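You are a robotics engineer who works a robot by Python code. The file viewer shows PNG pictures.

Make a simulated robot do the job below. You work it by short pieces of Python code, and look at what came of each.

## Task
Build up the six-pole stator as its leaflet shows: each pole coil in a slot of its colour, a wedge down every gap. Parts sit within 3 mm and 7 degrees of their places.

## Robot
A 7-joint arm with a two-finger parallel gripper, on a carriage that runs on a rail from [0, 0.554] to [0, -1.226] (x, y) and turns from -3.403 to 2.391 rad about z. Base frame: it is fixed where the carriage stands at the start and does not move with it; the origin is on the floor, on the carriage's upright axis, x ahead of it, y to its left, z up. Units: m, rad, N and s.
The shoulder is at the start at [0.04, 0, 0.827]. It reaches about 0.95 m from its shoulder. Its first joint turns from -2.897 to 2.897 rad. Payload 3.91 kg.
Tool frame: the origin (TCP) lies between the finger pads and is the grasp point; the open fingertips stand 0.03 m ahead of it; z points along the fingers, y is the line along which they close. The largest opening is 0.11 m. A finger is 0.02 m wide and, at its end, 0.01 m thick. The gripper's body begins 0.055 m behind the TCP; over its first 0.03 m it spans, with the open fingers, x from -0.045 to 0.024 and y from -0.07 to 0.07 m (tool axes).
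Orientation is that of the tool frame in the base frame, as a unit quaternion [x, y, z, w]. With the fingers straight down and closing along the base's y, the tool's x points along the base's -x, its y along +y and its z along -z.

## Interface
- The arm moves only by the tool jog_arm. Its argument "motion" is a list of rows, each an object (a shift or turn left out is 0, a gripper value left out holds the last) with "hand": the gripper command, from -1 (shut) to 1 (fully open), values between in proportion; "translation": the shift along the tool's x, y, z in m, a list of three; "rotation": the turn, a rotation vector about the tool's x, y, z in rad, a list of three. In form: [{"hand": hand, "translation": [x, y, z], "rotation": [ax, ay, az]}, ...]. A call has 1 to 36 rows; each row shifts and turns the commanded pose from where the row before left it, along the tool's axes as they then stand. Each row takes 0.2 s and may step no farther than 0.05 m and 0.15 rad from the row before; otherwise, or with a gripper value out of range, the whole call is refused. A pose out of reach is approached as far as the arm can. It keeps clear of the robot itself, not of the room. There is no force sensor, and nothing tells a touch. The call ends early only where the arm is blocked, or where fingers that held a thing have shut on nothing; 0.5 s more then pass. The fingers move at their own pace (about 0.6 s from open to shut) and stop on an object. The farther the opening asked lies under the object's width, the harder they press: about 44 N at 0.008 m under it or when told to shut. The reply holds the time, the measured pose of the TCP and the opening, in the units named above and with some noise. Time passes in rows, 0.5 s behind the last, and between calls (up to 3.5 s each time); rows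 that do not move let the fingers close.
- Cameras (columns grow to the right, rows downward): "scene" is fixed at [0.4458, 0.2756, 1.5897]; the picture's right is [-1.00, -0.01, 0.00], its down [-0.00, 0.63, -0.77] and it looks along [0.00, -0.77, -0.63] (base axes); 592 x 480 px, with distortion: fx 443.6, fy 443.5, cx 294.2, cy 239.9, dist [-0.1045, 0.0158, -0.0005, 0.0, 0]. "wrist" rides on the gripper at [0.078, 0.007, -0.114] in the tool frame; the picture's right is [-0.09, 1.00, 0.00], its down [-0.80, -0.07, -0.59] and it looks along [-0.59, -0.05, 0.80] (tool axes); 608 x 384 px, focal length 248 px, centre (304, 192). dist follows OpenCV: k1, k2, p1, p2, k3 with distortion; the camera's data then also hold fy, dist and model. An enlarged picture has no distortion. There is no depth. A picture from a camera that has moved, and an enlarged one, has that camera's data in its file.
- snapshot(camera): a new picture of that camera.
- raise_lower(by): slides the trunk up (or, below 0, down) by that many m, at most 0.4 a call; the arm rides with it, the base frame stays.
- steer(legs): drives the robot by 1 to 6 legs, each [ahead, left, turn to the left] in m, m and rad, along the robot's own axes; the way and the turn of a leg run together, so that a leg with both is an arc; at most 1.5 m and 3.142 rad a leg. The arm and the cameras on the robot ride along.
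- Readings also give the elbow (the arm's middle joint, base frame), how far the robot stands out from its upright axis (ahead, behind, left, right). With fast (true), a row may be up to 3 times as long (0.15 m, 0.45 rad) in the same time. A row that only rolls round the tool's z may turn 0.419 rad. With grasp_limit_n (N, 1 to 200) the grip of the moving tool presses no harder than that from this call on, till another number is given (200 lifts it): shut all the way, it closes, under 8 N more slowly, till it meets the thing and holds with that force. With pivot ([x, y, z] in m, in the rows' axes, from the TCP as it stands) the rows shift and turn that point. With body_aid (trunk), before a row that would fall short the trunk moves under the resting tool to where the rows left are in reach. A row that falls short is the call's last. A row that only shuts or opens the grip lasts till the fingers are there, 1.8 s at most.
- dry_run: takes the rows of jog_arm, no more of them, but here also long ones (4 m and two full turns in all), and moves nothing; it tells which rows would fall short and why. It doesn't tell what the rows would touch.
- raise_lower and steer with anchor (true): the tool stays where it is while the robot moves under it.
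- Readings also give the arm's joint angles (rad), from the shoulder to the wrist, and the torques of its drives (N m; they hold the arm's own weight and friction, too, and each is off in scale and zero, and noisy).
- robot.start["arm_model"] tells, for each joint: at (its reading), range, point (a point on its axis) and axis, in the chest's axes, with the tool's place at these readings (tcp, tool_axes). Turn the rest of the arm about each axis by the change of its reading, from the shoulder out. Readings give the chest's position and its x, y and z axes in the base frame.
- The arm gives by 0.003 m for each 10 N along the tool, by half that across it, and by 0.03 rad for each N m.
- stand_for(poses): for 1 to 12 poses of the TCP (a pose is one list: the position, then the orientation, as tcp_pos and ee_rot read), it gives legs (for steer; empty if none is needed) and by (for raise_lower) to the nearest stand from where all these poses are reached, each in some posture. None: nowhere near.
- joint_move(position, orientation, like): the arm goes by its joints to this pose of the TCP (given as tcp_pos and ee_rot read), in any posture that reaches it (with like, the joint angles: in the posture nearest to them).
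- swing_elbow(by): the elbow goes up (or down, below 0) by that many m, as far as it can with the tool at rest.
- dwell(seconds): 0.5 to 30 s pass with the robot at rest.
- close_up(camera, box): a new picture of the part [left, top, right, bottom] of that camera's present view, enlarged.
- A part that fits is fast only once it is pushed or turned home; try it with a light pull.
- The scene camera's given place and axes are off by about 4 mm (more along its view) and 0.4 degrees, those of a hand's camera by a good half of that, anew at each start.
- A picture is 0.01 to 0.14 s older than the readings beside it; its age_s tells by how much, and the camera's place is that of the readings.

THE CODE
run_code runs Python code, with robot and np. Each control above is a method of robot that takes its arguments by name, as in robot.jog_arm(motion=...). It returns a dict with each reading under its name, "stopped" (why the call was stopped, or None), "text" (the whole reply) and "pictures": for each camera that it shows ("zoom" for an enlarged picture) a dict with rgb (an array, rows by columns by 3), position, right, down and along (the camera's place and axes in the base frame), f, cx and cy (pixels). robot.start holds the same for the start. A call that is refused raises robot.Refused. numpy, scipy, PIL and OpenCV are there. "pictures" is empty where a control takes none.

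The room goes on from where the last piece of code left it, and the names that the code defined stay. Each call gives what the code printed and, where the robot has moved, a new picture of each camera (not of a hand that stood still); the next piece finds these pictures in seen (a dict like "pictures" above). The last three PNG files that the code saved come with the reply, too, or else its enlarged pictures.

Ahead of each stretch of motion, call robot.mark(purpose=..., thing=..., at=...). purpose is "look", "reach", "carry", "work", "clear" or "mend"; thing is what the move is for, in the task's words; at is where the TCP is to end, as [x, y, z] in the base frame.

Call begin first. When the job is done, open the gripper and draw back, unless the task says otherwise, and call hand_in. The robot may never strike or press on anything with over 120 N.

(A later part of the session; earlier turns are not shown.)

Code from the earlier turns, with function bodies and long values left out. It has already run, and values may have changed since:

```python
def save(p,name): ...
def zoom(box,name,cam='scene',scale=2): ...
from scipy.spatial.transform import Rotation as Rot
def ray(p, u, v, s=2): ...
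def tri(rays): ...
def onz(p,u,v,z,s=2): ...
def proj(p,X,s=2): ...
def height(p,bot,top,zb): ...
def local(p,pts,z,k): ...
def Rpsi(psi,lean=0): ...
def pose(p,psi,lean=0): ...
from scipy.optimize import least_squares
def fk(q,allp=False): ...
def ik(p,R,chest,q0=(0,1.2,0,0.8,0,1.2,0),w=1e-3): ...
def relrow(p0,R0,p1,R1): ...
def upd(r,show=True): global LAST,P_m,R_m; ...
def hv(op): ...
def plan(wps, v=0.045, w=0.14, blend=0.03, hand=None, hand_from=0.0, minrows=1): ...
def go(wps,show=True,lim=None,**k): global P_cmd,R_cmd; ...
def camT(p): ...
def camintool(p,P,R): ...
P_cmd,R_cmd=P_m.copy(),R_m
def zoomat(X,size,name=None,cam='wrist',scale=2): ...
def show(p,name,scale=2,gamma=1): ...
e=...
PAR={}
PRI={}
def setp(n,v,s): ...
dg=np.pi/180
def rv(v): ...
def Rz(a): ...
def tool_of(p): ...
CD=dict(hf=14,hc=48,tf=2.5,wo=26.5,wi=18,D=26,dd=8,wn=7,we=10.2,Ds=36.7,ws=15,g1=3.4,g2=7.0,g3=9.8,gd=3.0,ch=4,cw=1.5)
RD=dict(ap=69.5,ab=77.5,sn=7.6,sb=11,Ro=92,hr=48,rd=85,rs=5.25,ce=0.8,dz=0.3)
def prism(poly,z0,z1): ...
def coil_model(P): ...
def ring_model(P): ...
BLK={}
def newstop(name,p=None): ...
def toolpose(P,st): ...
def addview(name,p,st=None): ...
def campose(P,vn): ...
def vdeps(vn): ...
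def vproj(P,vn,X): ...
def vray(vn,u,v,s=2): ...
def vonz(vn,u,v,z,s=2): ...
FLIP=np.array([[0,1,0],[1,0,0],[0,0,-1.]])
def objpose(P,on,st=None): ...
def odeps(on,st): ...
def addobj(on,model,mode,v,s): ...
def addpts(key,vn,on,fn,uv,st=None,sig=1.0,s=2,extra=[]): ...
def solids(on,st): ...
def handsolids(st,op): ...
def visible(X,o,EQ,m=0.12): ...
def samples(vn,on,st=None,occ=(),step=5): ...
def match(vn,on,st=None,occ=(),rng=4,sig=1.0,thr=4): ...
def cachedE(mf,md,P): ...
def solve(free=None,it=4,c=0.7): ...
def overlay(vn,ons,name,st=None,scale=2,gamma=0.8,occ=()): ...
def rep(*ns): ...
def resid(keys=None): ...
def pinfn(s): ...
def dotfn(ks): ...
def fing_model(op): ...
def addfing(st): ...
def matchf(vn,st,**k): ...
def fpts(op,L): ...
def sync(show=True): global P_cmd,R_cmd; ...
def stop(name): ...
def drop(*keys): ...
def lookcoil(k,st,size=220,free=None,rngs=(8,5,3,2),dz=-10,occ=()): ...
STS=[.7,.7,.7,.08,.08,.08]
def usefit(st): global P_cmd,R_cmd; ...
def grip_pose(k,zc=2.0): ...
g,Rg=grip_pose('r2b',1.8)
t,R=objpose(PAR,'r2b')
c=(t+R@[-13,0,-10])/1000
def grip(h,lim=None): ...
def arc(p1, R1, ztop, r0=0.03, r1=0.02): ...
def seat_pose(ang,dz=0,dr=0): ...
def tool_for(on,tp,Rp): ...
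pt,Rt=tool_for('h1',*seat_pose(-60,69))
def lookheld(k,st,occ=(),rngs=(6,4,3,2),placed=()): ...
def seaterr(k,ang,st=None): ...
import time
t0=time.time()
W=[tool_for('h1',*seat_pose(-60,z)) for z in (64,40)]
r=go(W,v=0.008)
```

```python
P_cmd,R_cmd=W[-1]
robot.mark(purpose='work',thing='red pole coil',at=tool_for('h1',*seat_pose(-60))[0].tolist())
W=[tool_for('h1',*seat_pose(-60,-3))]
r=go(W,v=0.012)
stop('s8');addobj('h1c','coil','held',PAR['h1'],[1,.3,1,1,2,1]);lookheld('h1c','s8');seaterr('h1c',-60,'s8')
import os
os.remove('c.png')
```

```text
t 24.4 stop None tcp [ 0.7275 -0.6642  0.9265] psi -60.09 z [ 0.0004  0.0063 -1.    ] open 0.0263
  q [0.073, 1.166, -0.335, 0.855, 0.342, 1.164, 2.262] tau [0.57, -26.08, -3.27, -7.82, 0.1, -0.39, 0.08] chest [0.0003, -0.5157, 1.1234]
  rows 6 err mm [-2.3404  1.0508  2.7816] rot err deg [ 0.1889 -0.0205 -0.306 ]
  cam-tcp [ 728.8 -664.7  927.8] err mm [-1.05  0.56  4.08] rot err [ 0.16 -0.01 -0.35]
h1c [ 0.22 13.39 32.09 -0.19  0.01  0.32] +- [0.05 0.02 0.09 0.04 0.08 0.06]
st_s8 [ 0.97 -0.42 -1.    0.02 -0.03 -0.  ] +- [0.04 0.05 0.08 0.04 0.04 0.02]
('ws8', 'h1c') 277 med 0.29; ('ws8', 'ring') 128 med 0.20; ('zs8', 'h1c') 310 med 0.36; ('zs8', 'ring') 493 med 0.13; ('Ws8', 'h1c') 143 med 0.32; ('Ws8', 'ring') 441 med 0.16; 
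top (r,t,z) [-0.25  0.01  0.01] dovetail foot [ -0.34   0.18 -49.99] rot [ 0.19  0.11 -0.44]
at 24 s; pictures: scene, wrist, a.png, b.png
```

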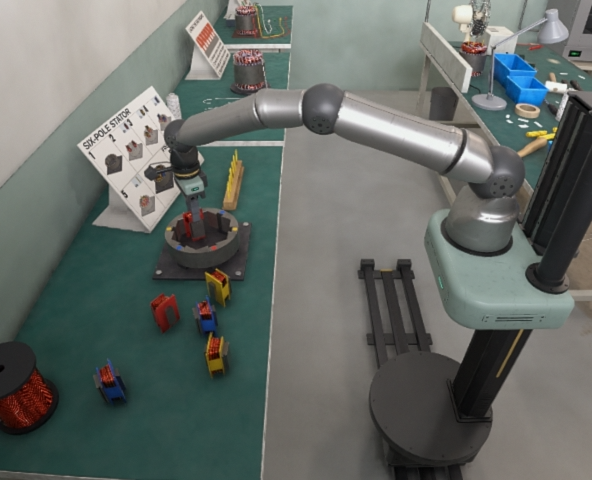

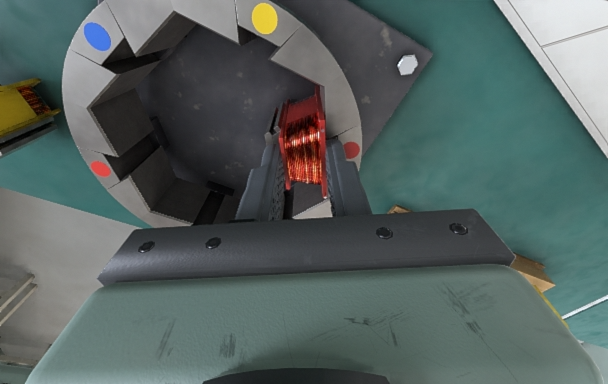

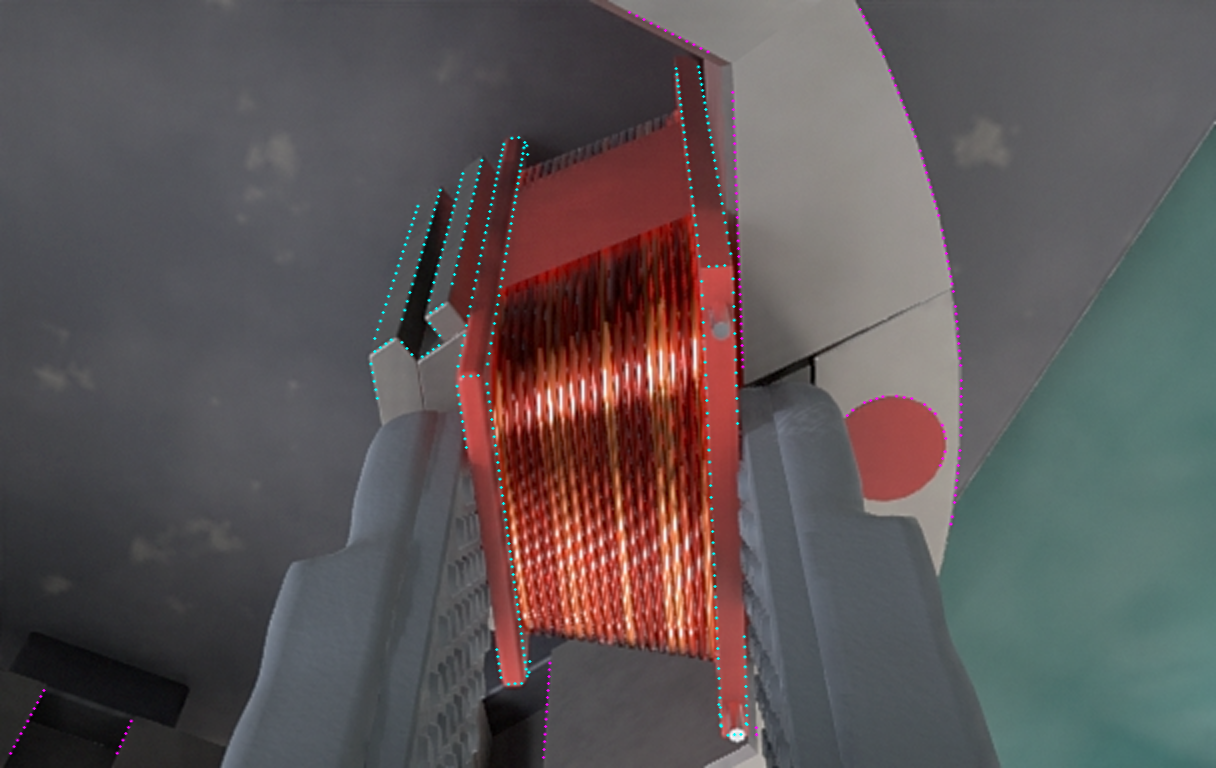

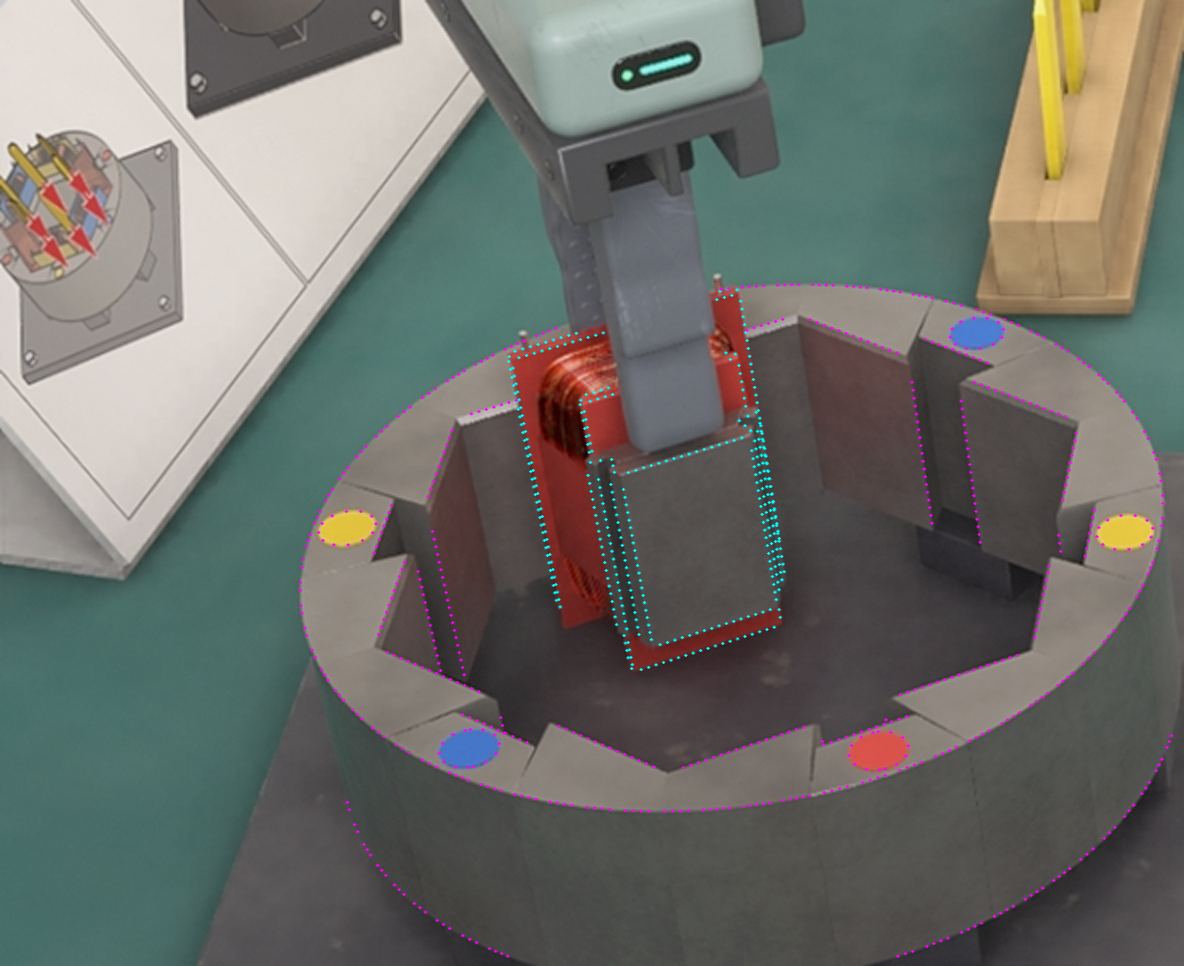

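```python
PLACED=[]
def placed(name,k,st):
    t,R=objpose(PAR,k,st);addobj(name,'coil','free',[*t,0,0,np.degrees(np.arctan2(R[1,0],R[0,0]))],[.7,.7,.5,.7,.7,1]);PLACED.append(name)
def release(thing,op=0.044,up=0.003):
    global P_cmd
    robot.mark(purpose='clear',thing=thing,at=(P_cmd+[0,0,0.03]).tolist())
    row=relrow(P_cmd,R_cmd,P_cmd+[0,0,up],R_cmd);row['hand']=hv(op)
    r=upd(robot.jog_arm(motion=[row]));P_cmd=P_cmd+[0,0,up]
    if r['opening']<op-0.004: r=grip(hv(op))
    return r
def checkscene(k):
    t,R=objpose(PAR,k);addview('tmp',zoomat((t+R@[-13,0,-25])/1000,95,None,'scene'));n=match('tmp',k,occ=[c for c in ('r1','y1','y2','b1','b2') if c not in GONE],rng=4)
    m=np.median(np.abs(BLK[('tmp',k)][0](PAR)));drop(('tmp',k));print('check',k,n,round(m,2));return m
GONE=['r2'];placed('p300','h1c','s8')
assert checkscene('r1')<0.5
P_cmd,R_cmd=W[-1]
r=release('red pole coil')
g,Rg=grip_pose('r1',1.8);print(g)
robot.mark(purpose='reach',thing='red pole coil',at=g.tolist())
r=go(arc(g+[0,0,0.026],Rg,0.985,r0=0.03,r1=0.03))
stop('s9');lookcoil('r1','s9')
```

```text
check r1 399 0.15
t 25.1 stop None tcp [ 0.7279 -0.6659  0.9269] psi -60.09 z [-0.0015  0.0058 -1.    ] open 0.0441
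  q [0.073, 1.166, -0.337, 0.853, 0.342, 1.166, 2.262] tau [0.81, -26.7, -2.54, -6.96, 0.16, -0.35, -0.01] chest [0.0004, -0.5158, 1.1233]
[ 0.7466 -0.3628  0.9164]
t 31.5 stop None tcp [ 0.7449 -0.3626  0.943 ] psi 146.97 z [-0.0065  0.0078 -0.9999] open 0.0441
  q [-0.133, 1.218, 0.272, 0.679, -0.258, 1.269, -0.696] tau [0.99, -27.33, 1.34, -7.42, 0.1, -0.26, 0.12] chest [0.0003, -0.5159, 1.1233]
  rows 29 err mm [-1.6611  0.2443  0.6362] rot err deg [ 0.4484  0.3745 -0.1462]
  cam-tcp [ 747.  -362.6  943.4] err mm [0.4  0.21 1.05] rot err [ 0.53  0.3  -0.22]
r1 [ 735.31 -355.58  147.09] +- [0.02 0.04 0.06]
st_s9 [ 0.19 -0.26  0.28 -0.04 -0.02  0.02] +- [0.08 0.11 0.18 0.06 0.06 0.06]
('ws9', 'r1') 320 med 0.30; ('zs9', 'r1') 349 med 0.14;
at 32 s; pictures: scene, wrist, a.png, b.png
```

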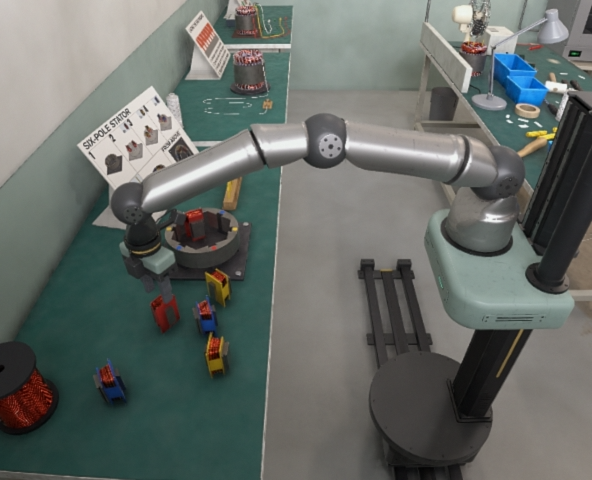

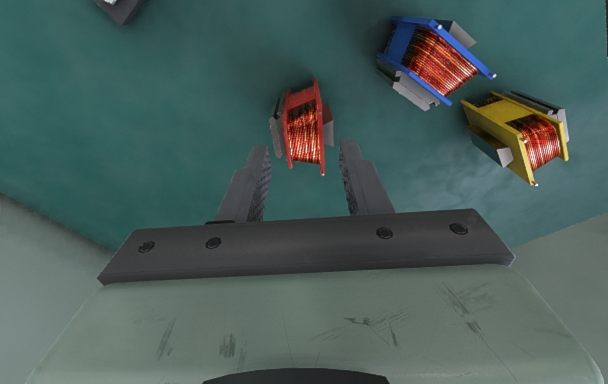

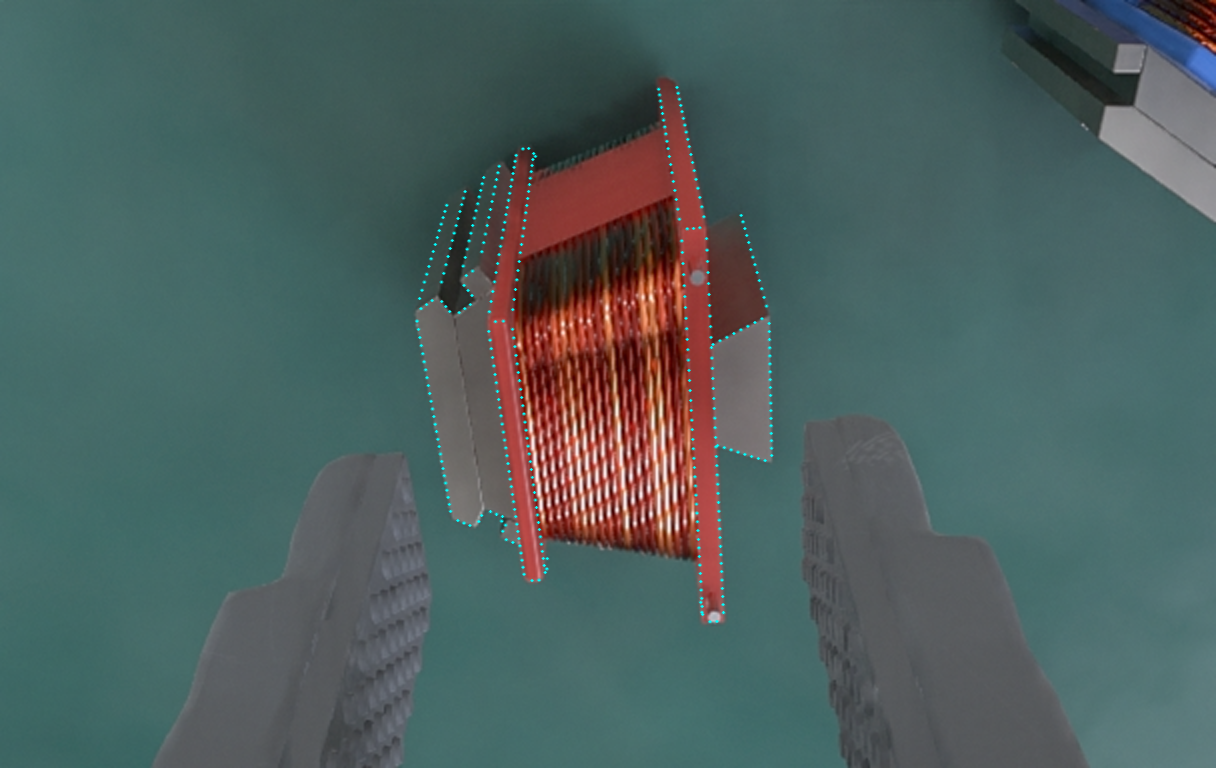

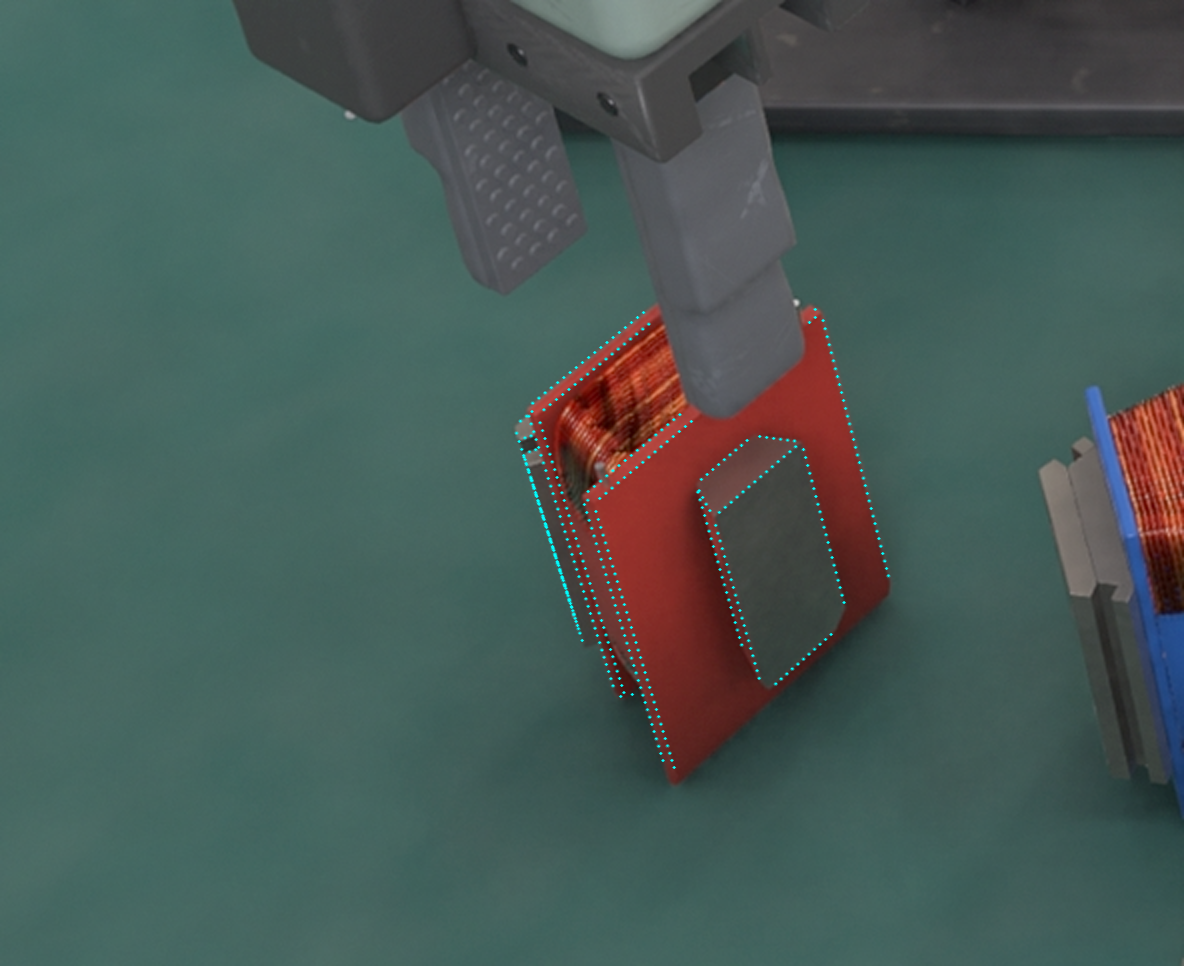

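```python
NS=[9]
def nstop():
    NS[0]+=1;s='s%d'%NS[0];stop(s);return s
def cur(): return 's%d'%NS[0]
def pick_and_carry(k,ang,thing,ztop=1.022):
    usefit(cur());g,Rg=grip_pose(k,1.8);assert np.linalg.norm((g-P_cmd)[:2])<0.004
    r=go([(g,Rg)],v=0.014,show=False);st=nstop();old=PAR[k].copy()
    lookcoil(k,st,rngs=(4,3,2))
    e=toolpose(PAR,st)[0]-g*1000;print('grip err',e)
    assert np.abs(e).max()<1.6 and np.median(np.abs(BLK[('w'+st,k)][0](PAR)))<0.5
    r=grip(-1);assert 0.024<r['opening']<0.029
    t,R=toolpose(PAR,st);tp,Rp=objpose(PAR,k);v=R.T@(tp-t);w=np.degrees(Rot.from_matrix(R.T@Rp@FLIP.T).as_rotvec())
    h='h'+k;addobj(h,'coil','held',[v[0],13.4,v[2],-.15,w[1],.25],[3,1,3,2,3,2]);GONE.append(k)
    usefit(st);pt,Rt=tool_for(h,*seat_pose(ang,HOVER))
    robot.mark(purpose='carry',thing=thing,at=tool_for(h,*seat_pose(ang))[0].tolist())
    r=go(arc(pt,Rt,ztop),v=0.035)
    st=nstop();lookheld(h,st,placed=PLACED);seaterr(h,ang,st)
HOVER=69
pick_and_carry('r1',120,'red pole coil',1.015)
```

```text
cam-tcp [ 747.3 -363.   917.9] err mm [ 0.79 -0.17  1.52] rot err [-0.12 -0.14 -0.18]
r1 [ 735.31 -355.59  147.08] +- [0.01 0.02 0.04]
st_s10 [ 0.69  0.23 -0.24  0.01 -0.02  0.03] +- [0.06 0.08 0.15 0.06 0.06 0.06]
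('ws10', 'r1') 322 med 0.31; ('zs10', 'r1') 287 med 0.15; 
grip err [1.4813 0.0559 1.2846]
t 33.5 stop None tcp [ 0.7461 -0.3618  0.9169] psi 146.97 z [ 0.0054 -0.0016 -1.    ] open 0.0263
  q [-0.138, 1.246, 0.26, 0.696, -0.267, 1.216, -0.688] tau [0.74, -27.33, 0.98, -7.7, 0.06, -0.22, 0.05] chest [0.0003, -0.5158, 1.1233]
t 36.1 stop None tcp [ 0.67   -0.5664  0.9912] psi 120.60 z [ 0.0035 -0.0053 -1.    ] open 0.0263
  q [0.194, 0.836, 0.211, 1.3, -0.188, 1.019, -0.492] tau [0.26, -26.64, 1.54, -9.82, 0.0, -0.08, 0.05] chest [0.0005, -0.5147, 1.1245]
  rows 11 err mm [-4.4155  0.3919 -5.4876] rot err deg [-0.1766 -0.1056  0.3658]
  cam-tcp [ 671.2 -566.4  991.9] err mm [-3.27  0.37 -4.81] rot err [-0.11 -0.08  0.19]
hr1 [ 0.9  13.54 32.91 -1.04  0.16 -0.13] +- [0.05 0.02 0.11 0.04 0.08 0.06]
st_s11 [ 0.56  0.08  0.65  0.05 -0.08  0.06] +- [0.06 0.1  0.08 0.05 0.03 0.03]
('ws11', 'hr1') 284 med 0.33; ('ws11', 'ring') 159 med 0.15; ('zs11', 'hr1') 184 med 0.25; ('zs11', 'ring') 495 med 0.20; ('Ws11', 'hr1') 152 med 0.29; ('Ws11', 'ring') 349 med 0.15; 
top (r,t,z) [ 1.81  2.12 64.93] dovetail foot [ 2.46  2.18 14.93] rot [ 0.06 -0.75  0.62]
at 36 s; pictures: scene, wrist, a.png, b.png, c.png
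```

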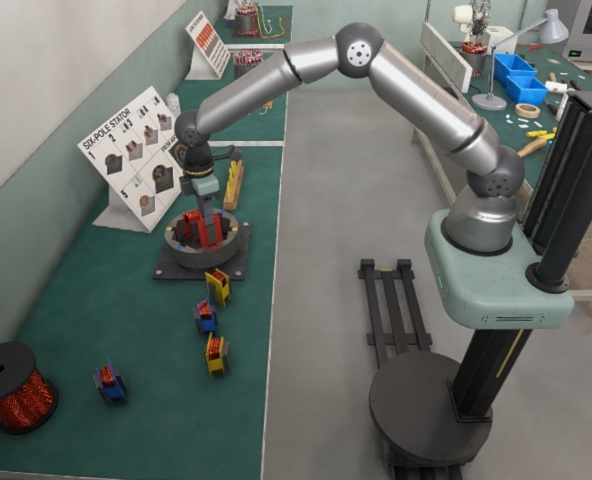

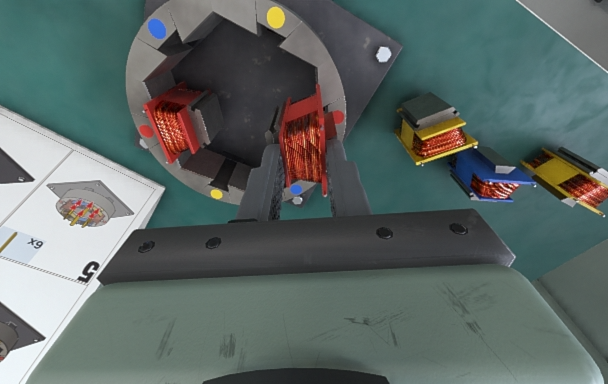

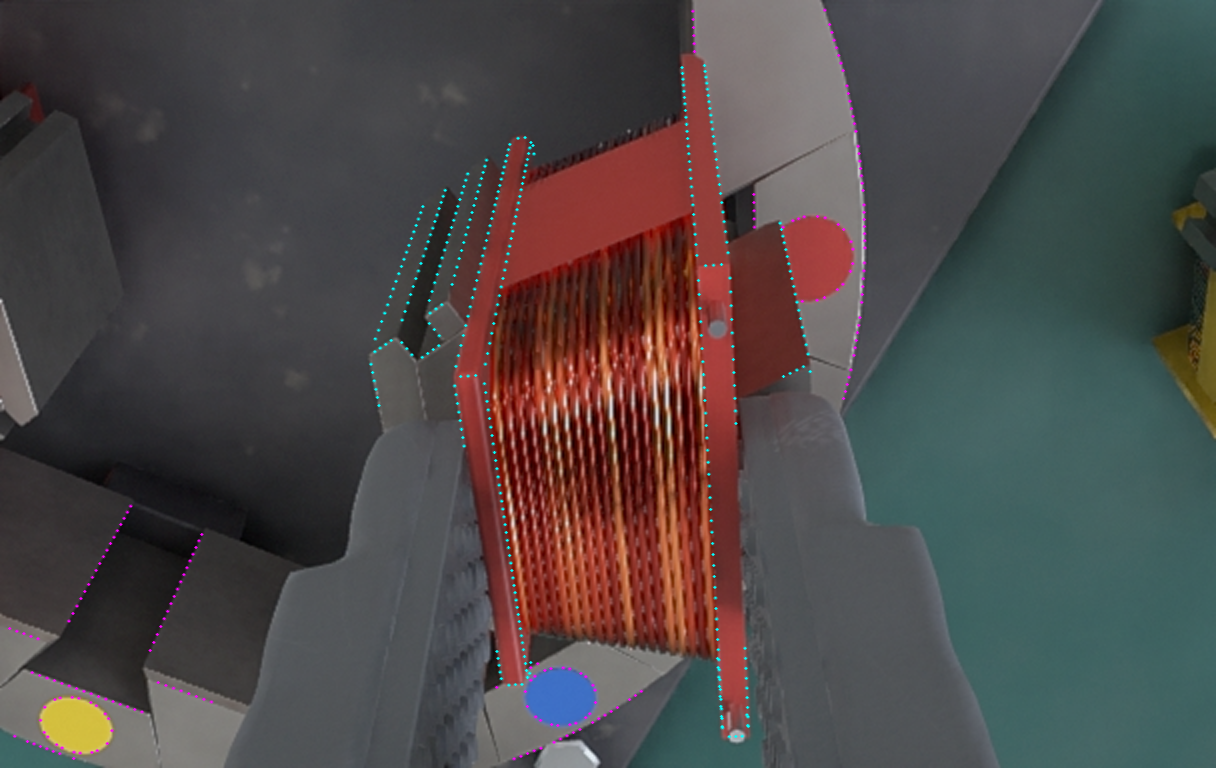

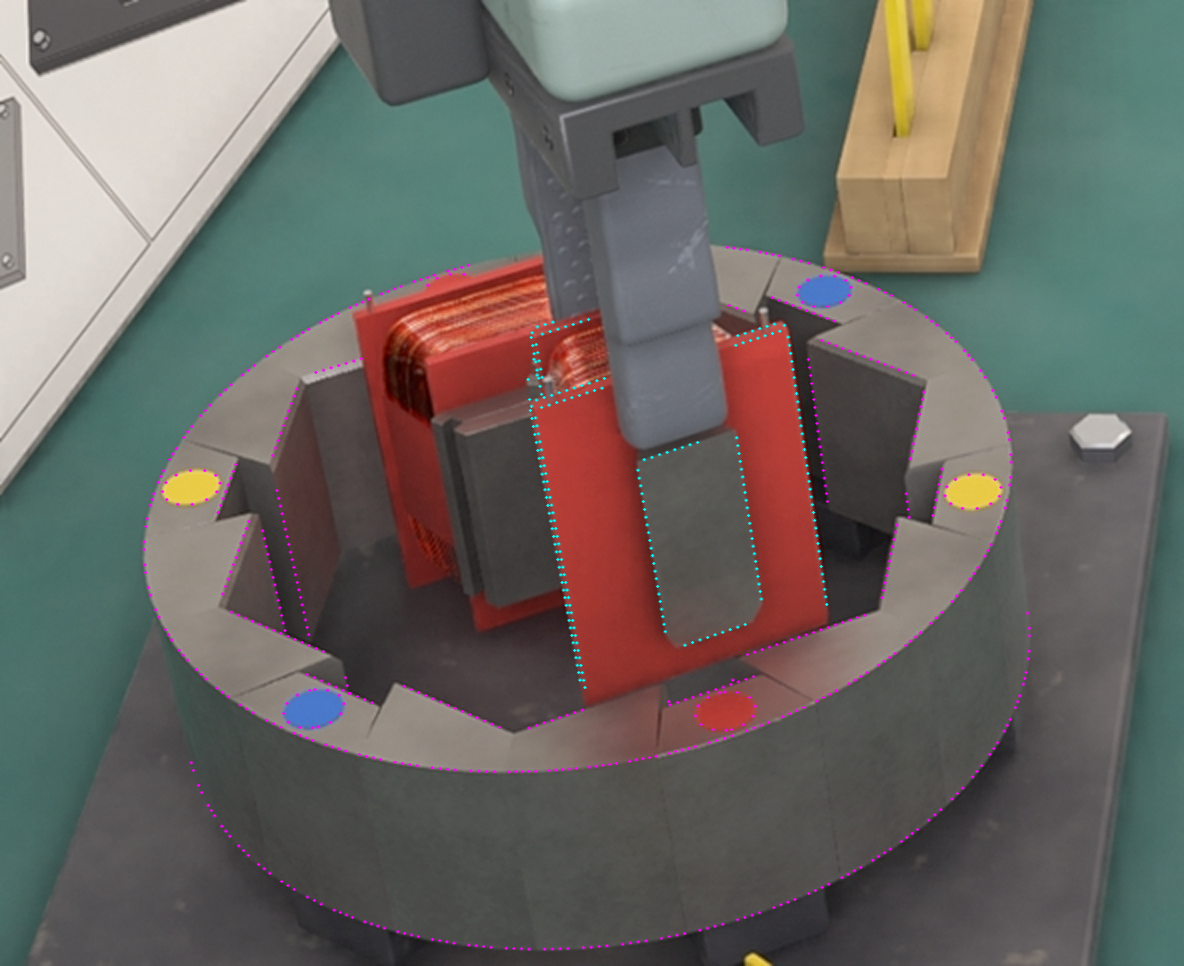

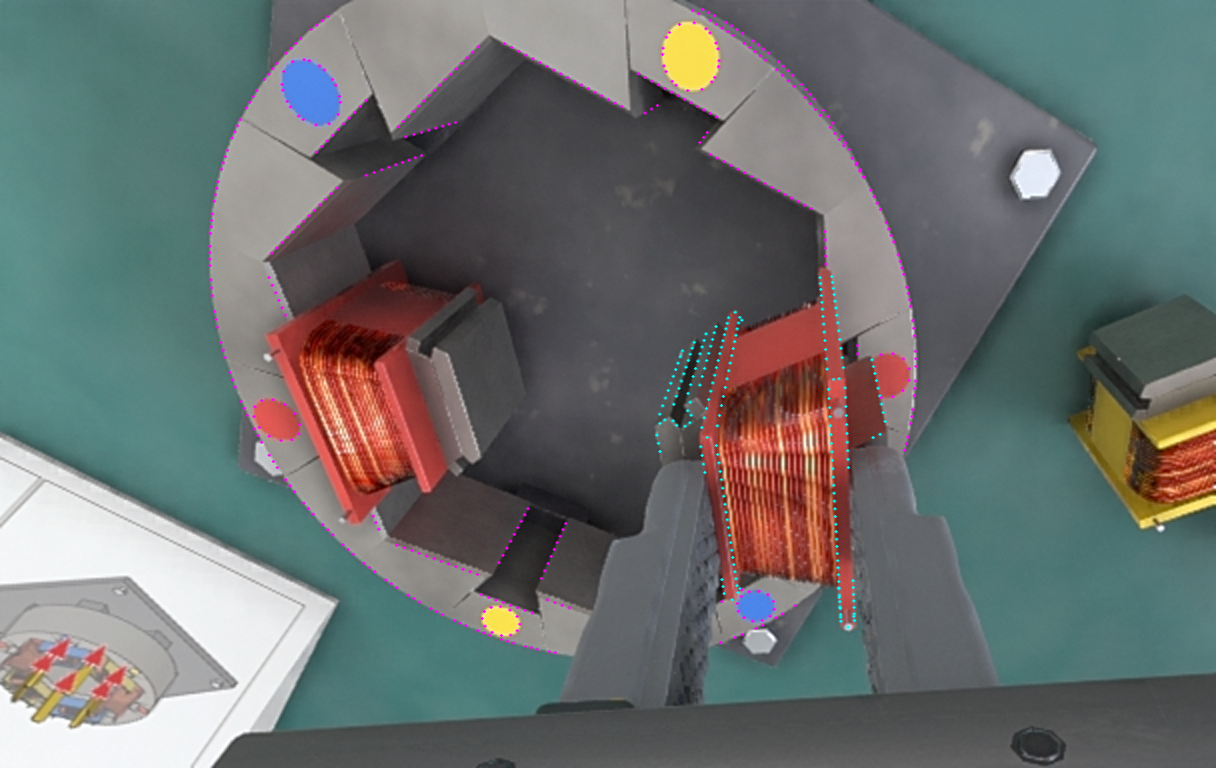

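```python
CH=[P_cmd.copy(),R_cmd];PAIRS=[]
def jog(rows,show=True,**kw):
    r=upd(robot.jog_arm(motion=rows,**kw),show)
    for w in rows:
        CH[0]=CH[0]+CH[1].apply(w.get('translation',[0,0,0]));CH[1]=CH[1]*Rot.from_rotvec(w.get('rotation',[0,0,0]))
    if r['stopped']: print('STOPPED',r['text'])
    return r
def go(wps,show=True,lim=None,pre=None,**k):
    global P_cmd,R_cmd
    rows=[]
    for W,kk in (pre or [])+[(wps,k)]:
        rows+=plan(W,**kk);P_cmd,R_cmd=np.array(W[-1][0],float),W[-1][1]
    r=jog(rows,show,**({} if lim is None else {'grasp_limit_n':lim}))
    assert not r['stopped']
    return r
def nstop(free=True):
    NS[0]+=1;s='s%d'%NS[0];stop(s)
    if free: PAIRS.append((s,CH[0].copy(),CH[1]))
    return s
PAIRS.append((cur(),CH[0].copy(),CH[1]))
def usechain(show=True):
    global P_cmd,R_cmd
    A=[toolpose(PAR,s) for s,_,_ in PAIRS]
    def f(x):
        G=Rot.from_rotvec(x[3:]*dg);return np.concatenate([np.r_[(G.apply(c-PAIRS[0][1])+PAIRS[0][1])*1000+x[:3]-a[0],np.degrees((G*Rc*Rot.from_matrix(a[1]).inv()).as_rotvec())/0.25] for a,(_,c,Rc) in zip(A,PAIRS)])
    s=least_squares(f,np.zeros(6));x=s.x;G=Rot.from_rotvec(x[3:]*dg)
    P_cmd=G.apply(CH[0]-PAIRS[0][1])+PAIRS[0][1]+x[:3]/1000;R_cmd=G*CH[1]
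    if show: print('chain',np.round(x,2),'rms',np.round(np.sqrt((s.fun.reshape(-1,6)**2).mean(0))*[1,1,1,.25,.25,.25],2))
def enter(h,ang,z1=42):
    global WL
    st=cur();usefit(st);z0=(objpose(PAR,h,st)[0]-seat_pose(ang)[0])[2]
    A=tool_for(h,*seat_pose(ang,min(z0+0.3,ZAL)));WL=tool_for(h,*seat_pose(ang,z1));assert np.linalg.norm((A[0]-P_cmd)[:2])<0.007
    r=go([WL],v=0.008,pre=[([A],dict(v=0.008,minrows=2))])
    st=nstop(False);addobj(h+'b','coil','held',PAR[h],[1,.3,1,1,2,1]);lookheld(h+'b',st,placed=PLACED);seaterr(h+'b',ang,st)
    return (objpose(PAR,h+'b',st)[0]-seat_pose(ang)[0])[2]-z1
def seat(h,ang,thing):
    global P_cmd,R_cmd,WL
    P_cmd,R_cmd=WL
    robot.mark(purpose='work',thing=thing,at=tool_for(h,*seat_pose(ang))[0].tolist())
    WL=tool_for(h,*seat_pose(ang,-3.5));r=go([WL],v=0.012)
    st=nstop(False);addobj(h+'c','coil','held',PAR[h],[1,.3,1,1,2,1]);lookheld(h+'c',st,placed=PLACED);seaterr(h+'c',ang,st);os.remove('c.png')
ZAL=67
e=enter('hr1',120);assert abs(e)<2
seat('hr1',120,'red pole coil')
```

```text
t 37.6 stop None tcp [ 0.674  -0.5681  0.9726] psi 119.66 z [ 0.008  -0.0144 -0.9999] open 0.0263
  q [0.185, 0.869, 0.199, 1.293, -0.197, 0.99, -0.476] tau [0.17, -26.85, 1.26, -9.52, 0.0, -0.38, 0.06] chest [0.0004, -0.5147, 1.1245]
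  cam-tcp [ 674.8 -568.8  972.3] err mm [ 0.74 -2.25  2.56] rot err [ 0.17  0.29 -0.23]
hr1b [ 0.92 13.56 32.81 -1.04  0.19 -0.16] +- [0.05 0.02 0.11 0.04 0.08 0.06]
st_s12 [ 0.61  0.65  1.2  -0.01 -0.04  0.04] +- [0.06 0.08 0.07 0.04 0.04 0.02]
('ws12', 'hr1b') 291 med 0.27; ('ws12', 'ring') 190 med 0.16; ('zs12', 'hr1b') 156 med 0.23; ('zs12', 'ring') 490 med 0.19; ('Ws12', 'hr1b') 151 med 0.25; ('Ws12', 'ring') 398 med 0.15; 
top (r,t,z) [-1.9  -0.32 45.92] dovetail foot [-1.67 -0.17 -4.08] rot [ 0.17 -0.26 -0.15]
Traceback (most recent call last):
  File "code30", line 43, in <module>
    e=enter('hr1',120);assert abs(e)<2
                              ^^^^^^^^
AssertionError
at 38 s; pictures: scene, wrist, a.png, b.png, c.png
```

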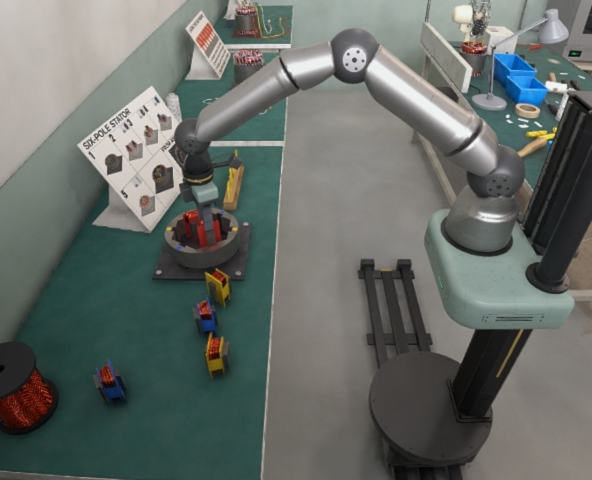

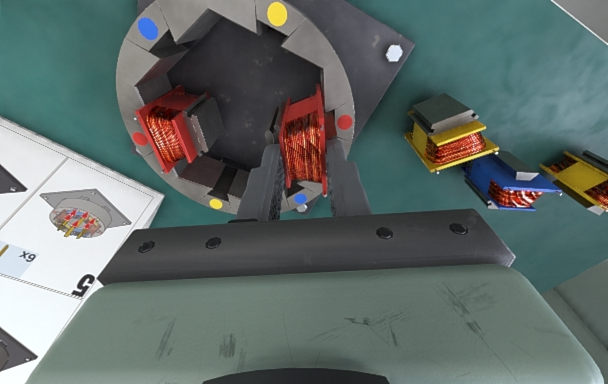

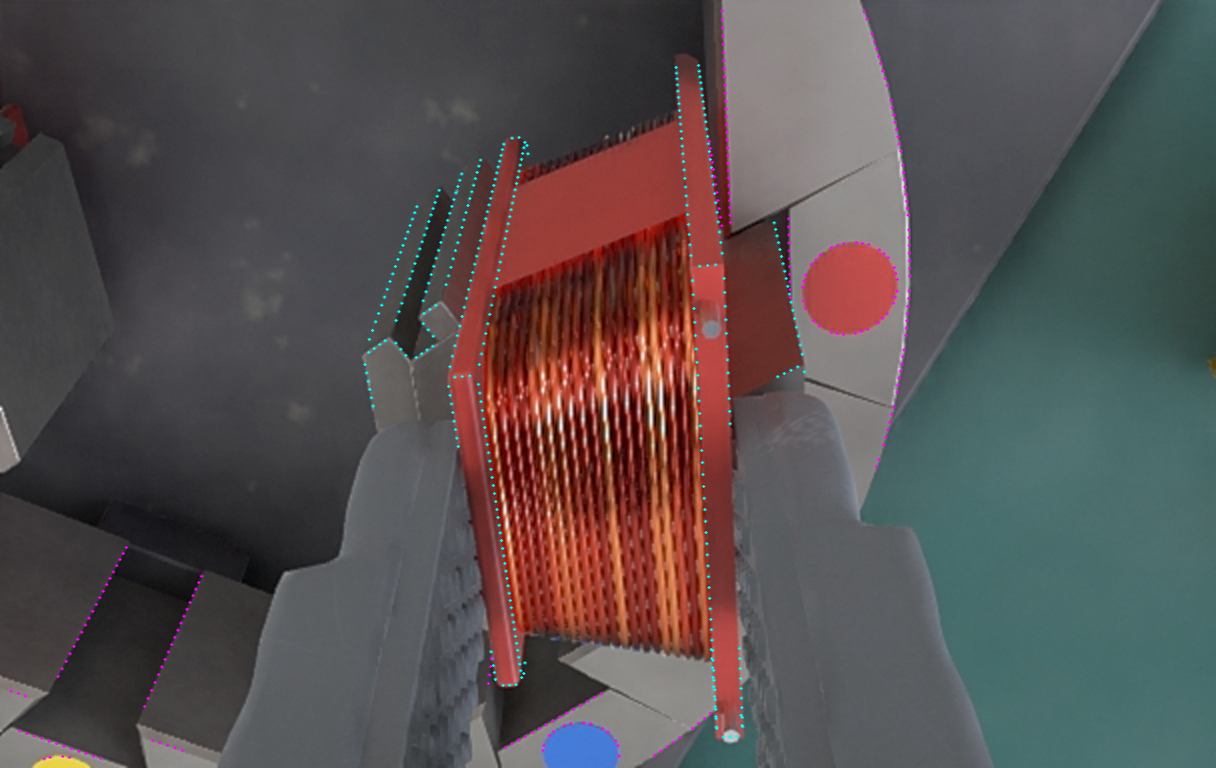

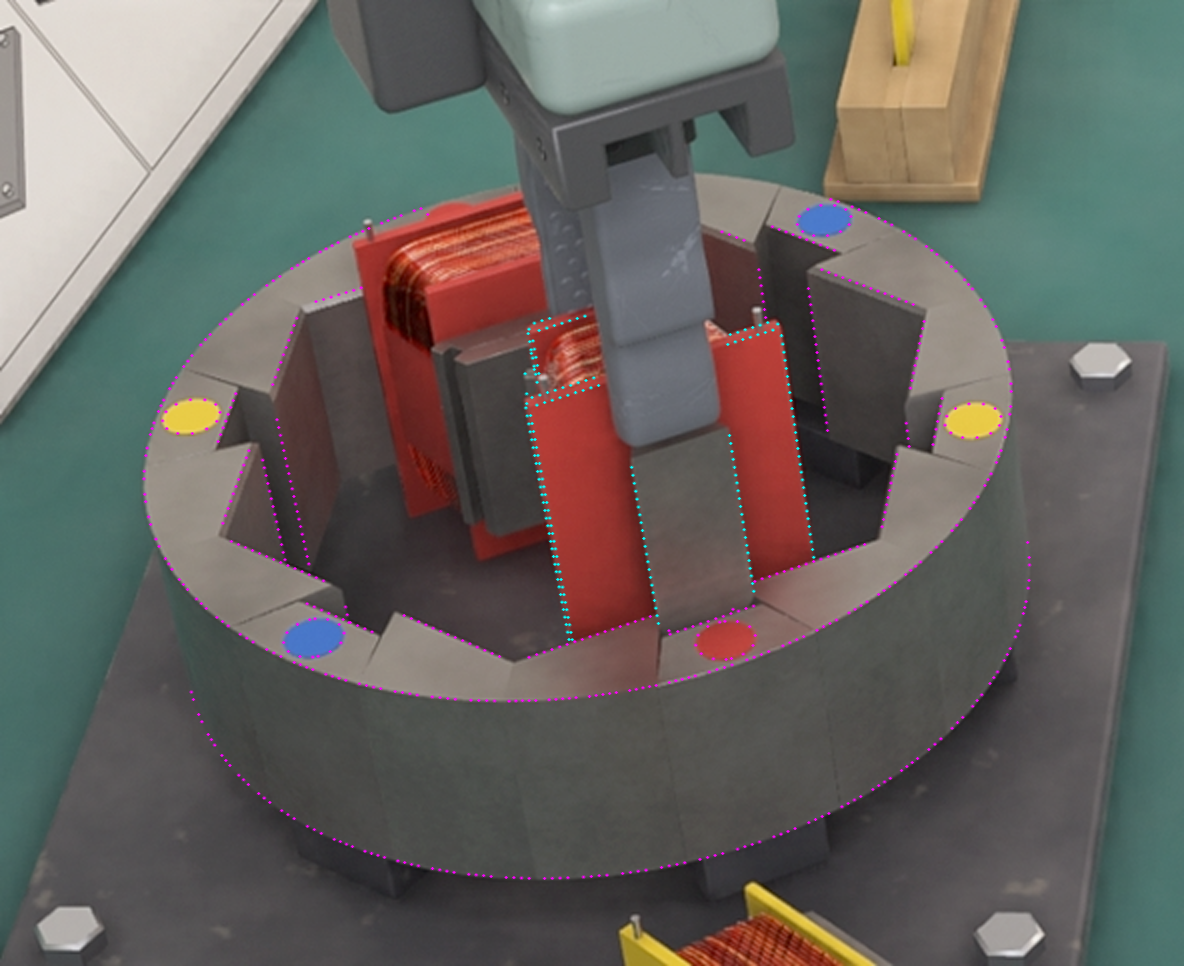

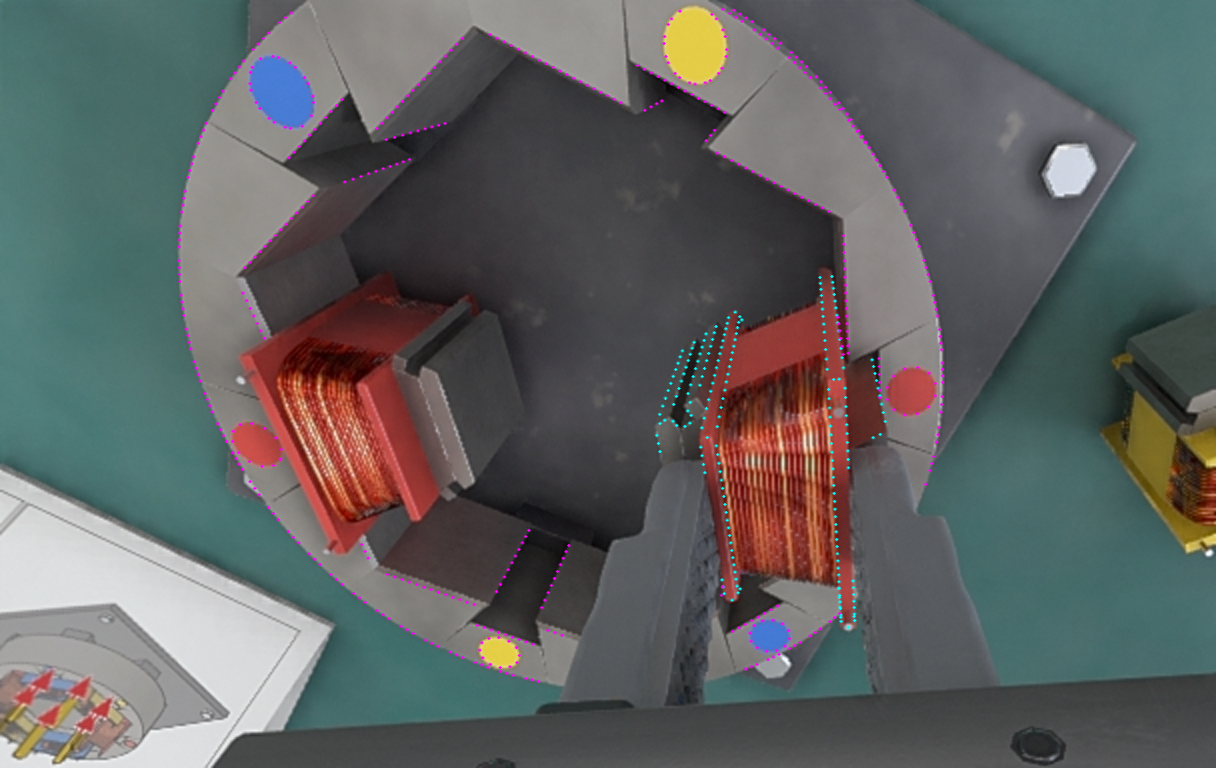

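```python
usefit(cur());h='hr1'
WL=tool_for(h,*seat_pose(120,36,-0.2))
r=go([WL],v=0.006,pre=[([tool_for(h,*seat_pose(120,45.5,-0.2))],dict(v=0.008,minrows=2))])
st=nstop(False);lookheld(h+'b',st,placed=PLACED);seaterr(h+'b',120,st);os.remove('c.png');os.remove('b.png')
```

```text
t 39.0 stop None tcp [ 0.6731 -0.5662  0.9628] psi 119.91 z [ 0.008  -0.0144 -0.9999] open 0.0263
  q [0.182, 0.881, 0.197, 1.302, -0.199, 0.97, -0.473] tau [-0.03, -27.09, 1.17, -9.84, 0.04, -1.06, 0.16] chest [0.0003, -0.5148, 1.1245]
  cam-tcp [ 674.1 -566.3  963.2] err mm [-0.11  0.41 -0.57] rot err [ 0.1   0.36 -0.04]
hr1b [ 0.9  13.56 32.81 -1.03  0.19 -0.16] +- [0.03 0.01 0.07 0.03 0.06 0.04]
st_s13 [ 0.63 -0.03  0.02  0.01 -0.08 -0.03] +- [0.06 0.07 0.06 0.04 0.04 0.02]
('ws13', 'hr1b') 289 med 0.30; ('ws13', 'ring') 141 med 0.15; ('zs13', 'hr1b') 136 med 0.27; ('zs13', 'ring') 469 med 0.17; ('Ws13', 'hr1b') 151 med 0.28; ('Ws13', 'ring') 395 med 0.15; 
top (r,t,z) [ 0.03 -0.54 35.61] dovetail foot [  0.23  -0.34 -14.39] rot [ 0.23 -0.23 -0.05]
at 39 s; pictures: scene, wrist, a.png
```

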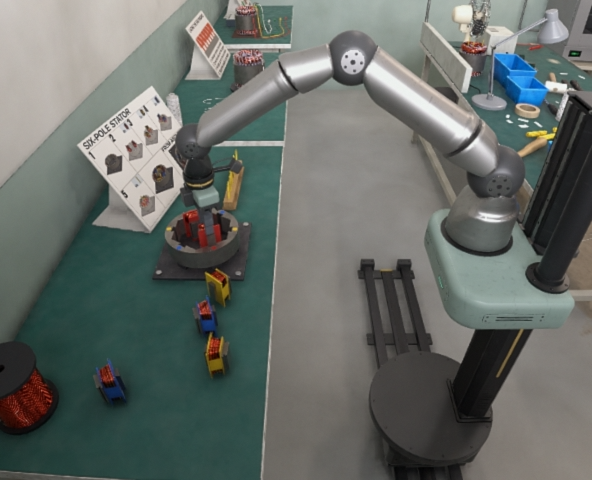

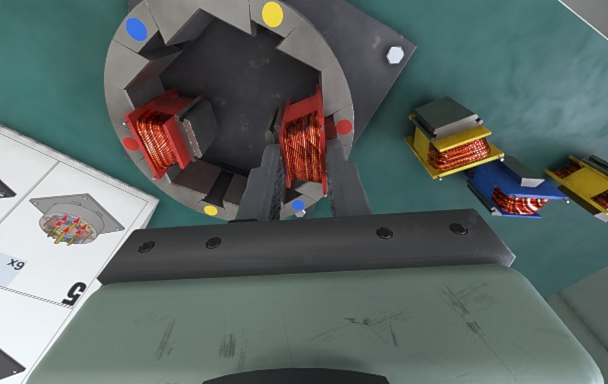

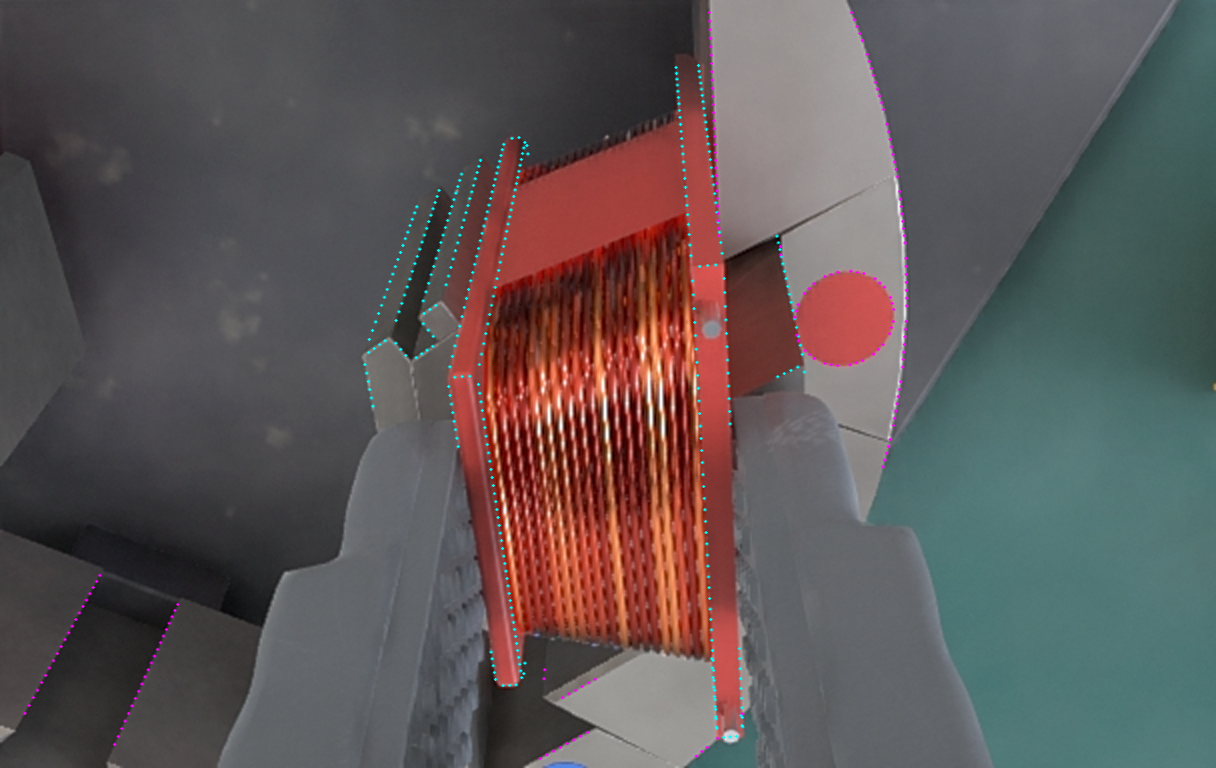

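```python
seat('hr1',120,'red pole coil')
```

```text
t 40.5 stop None tcp [ 0.6718 -0.5658  0.9274] psi 119.91 z [ 0.0104 -0.0158 -0.9998] open 0.0263
  q [0.176, 0.934, 0.187, 1.309, -0.208, 0.908, -0.466] tau [-0.18, -22.57, 1.81, -8.28, 0.2, -1.42, 0.11] chest [-0.0016, -0.5158, 1.1249]
  cam-tcp [ 674.4 -565.9  927.1] err mm [0.3  0.63 2.81] rot err [ 0.04  0.12 -0.12]
hr1c [ 0.89 13.53 32.81 -1.03  0.16 -0.12] +- [0.06 0.02 0.11 0.05 0.11 0.06]
st_s14 [ 0.09 -0.45  0.48 -0.01 -0.02  0.05] +- [0.04 0.05 0.08 0.04 0.04 0.02]
('ws14', 'hr1c') 280 med 0.34; ('ws14', 'ring') 130 med 0.12; ('zs14', 'hr1c') 65 med 0.44; ('zs14', 'ring') 426 med 0.15; ('Ws14', 'hr1c') 145 med 0.30; ('Ws14', 'ring') 400 med 0.13; 
top (r,t,z) [-0.   -0.41 -0.1 ] dovetail foot [  0.06  -0.36 -50.1 ] rot [ 0.07 -0.07 -0.09]
at 41 s; pictures: scene, wrist, a.png, b.png
```

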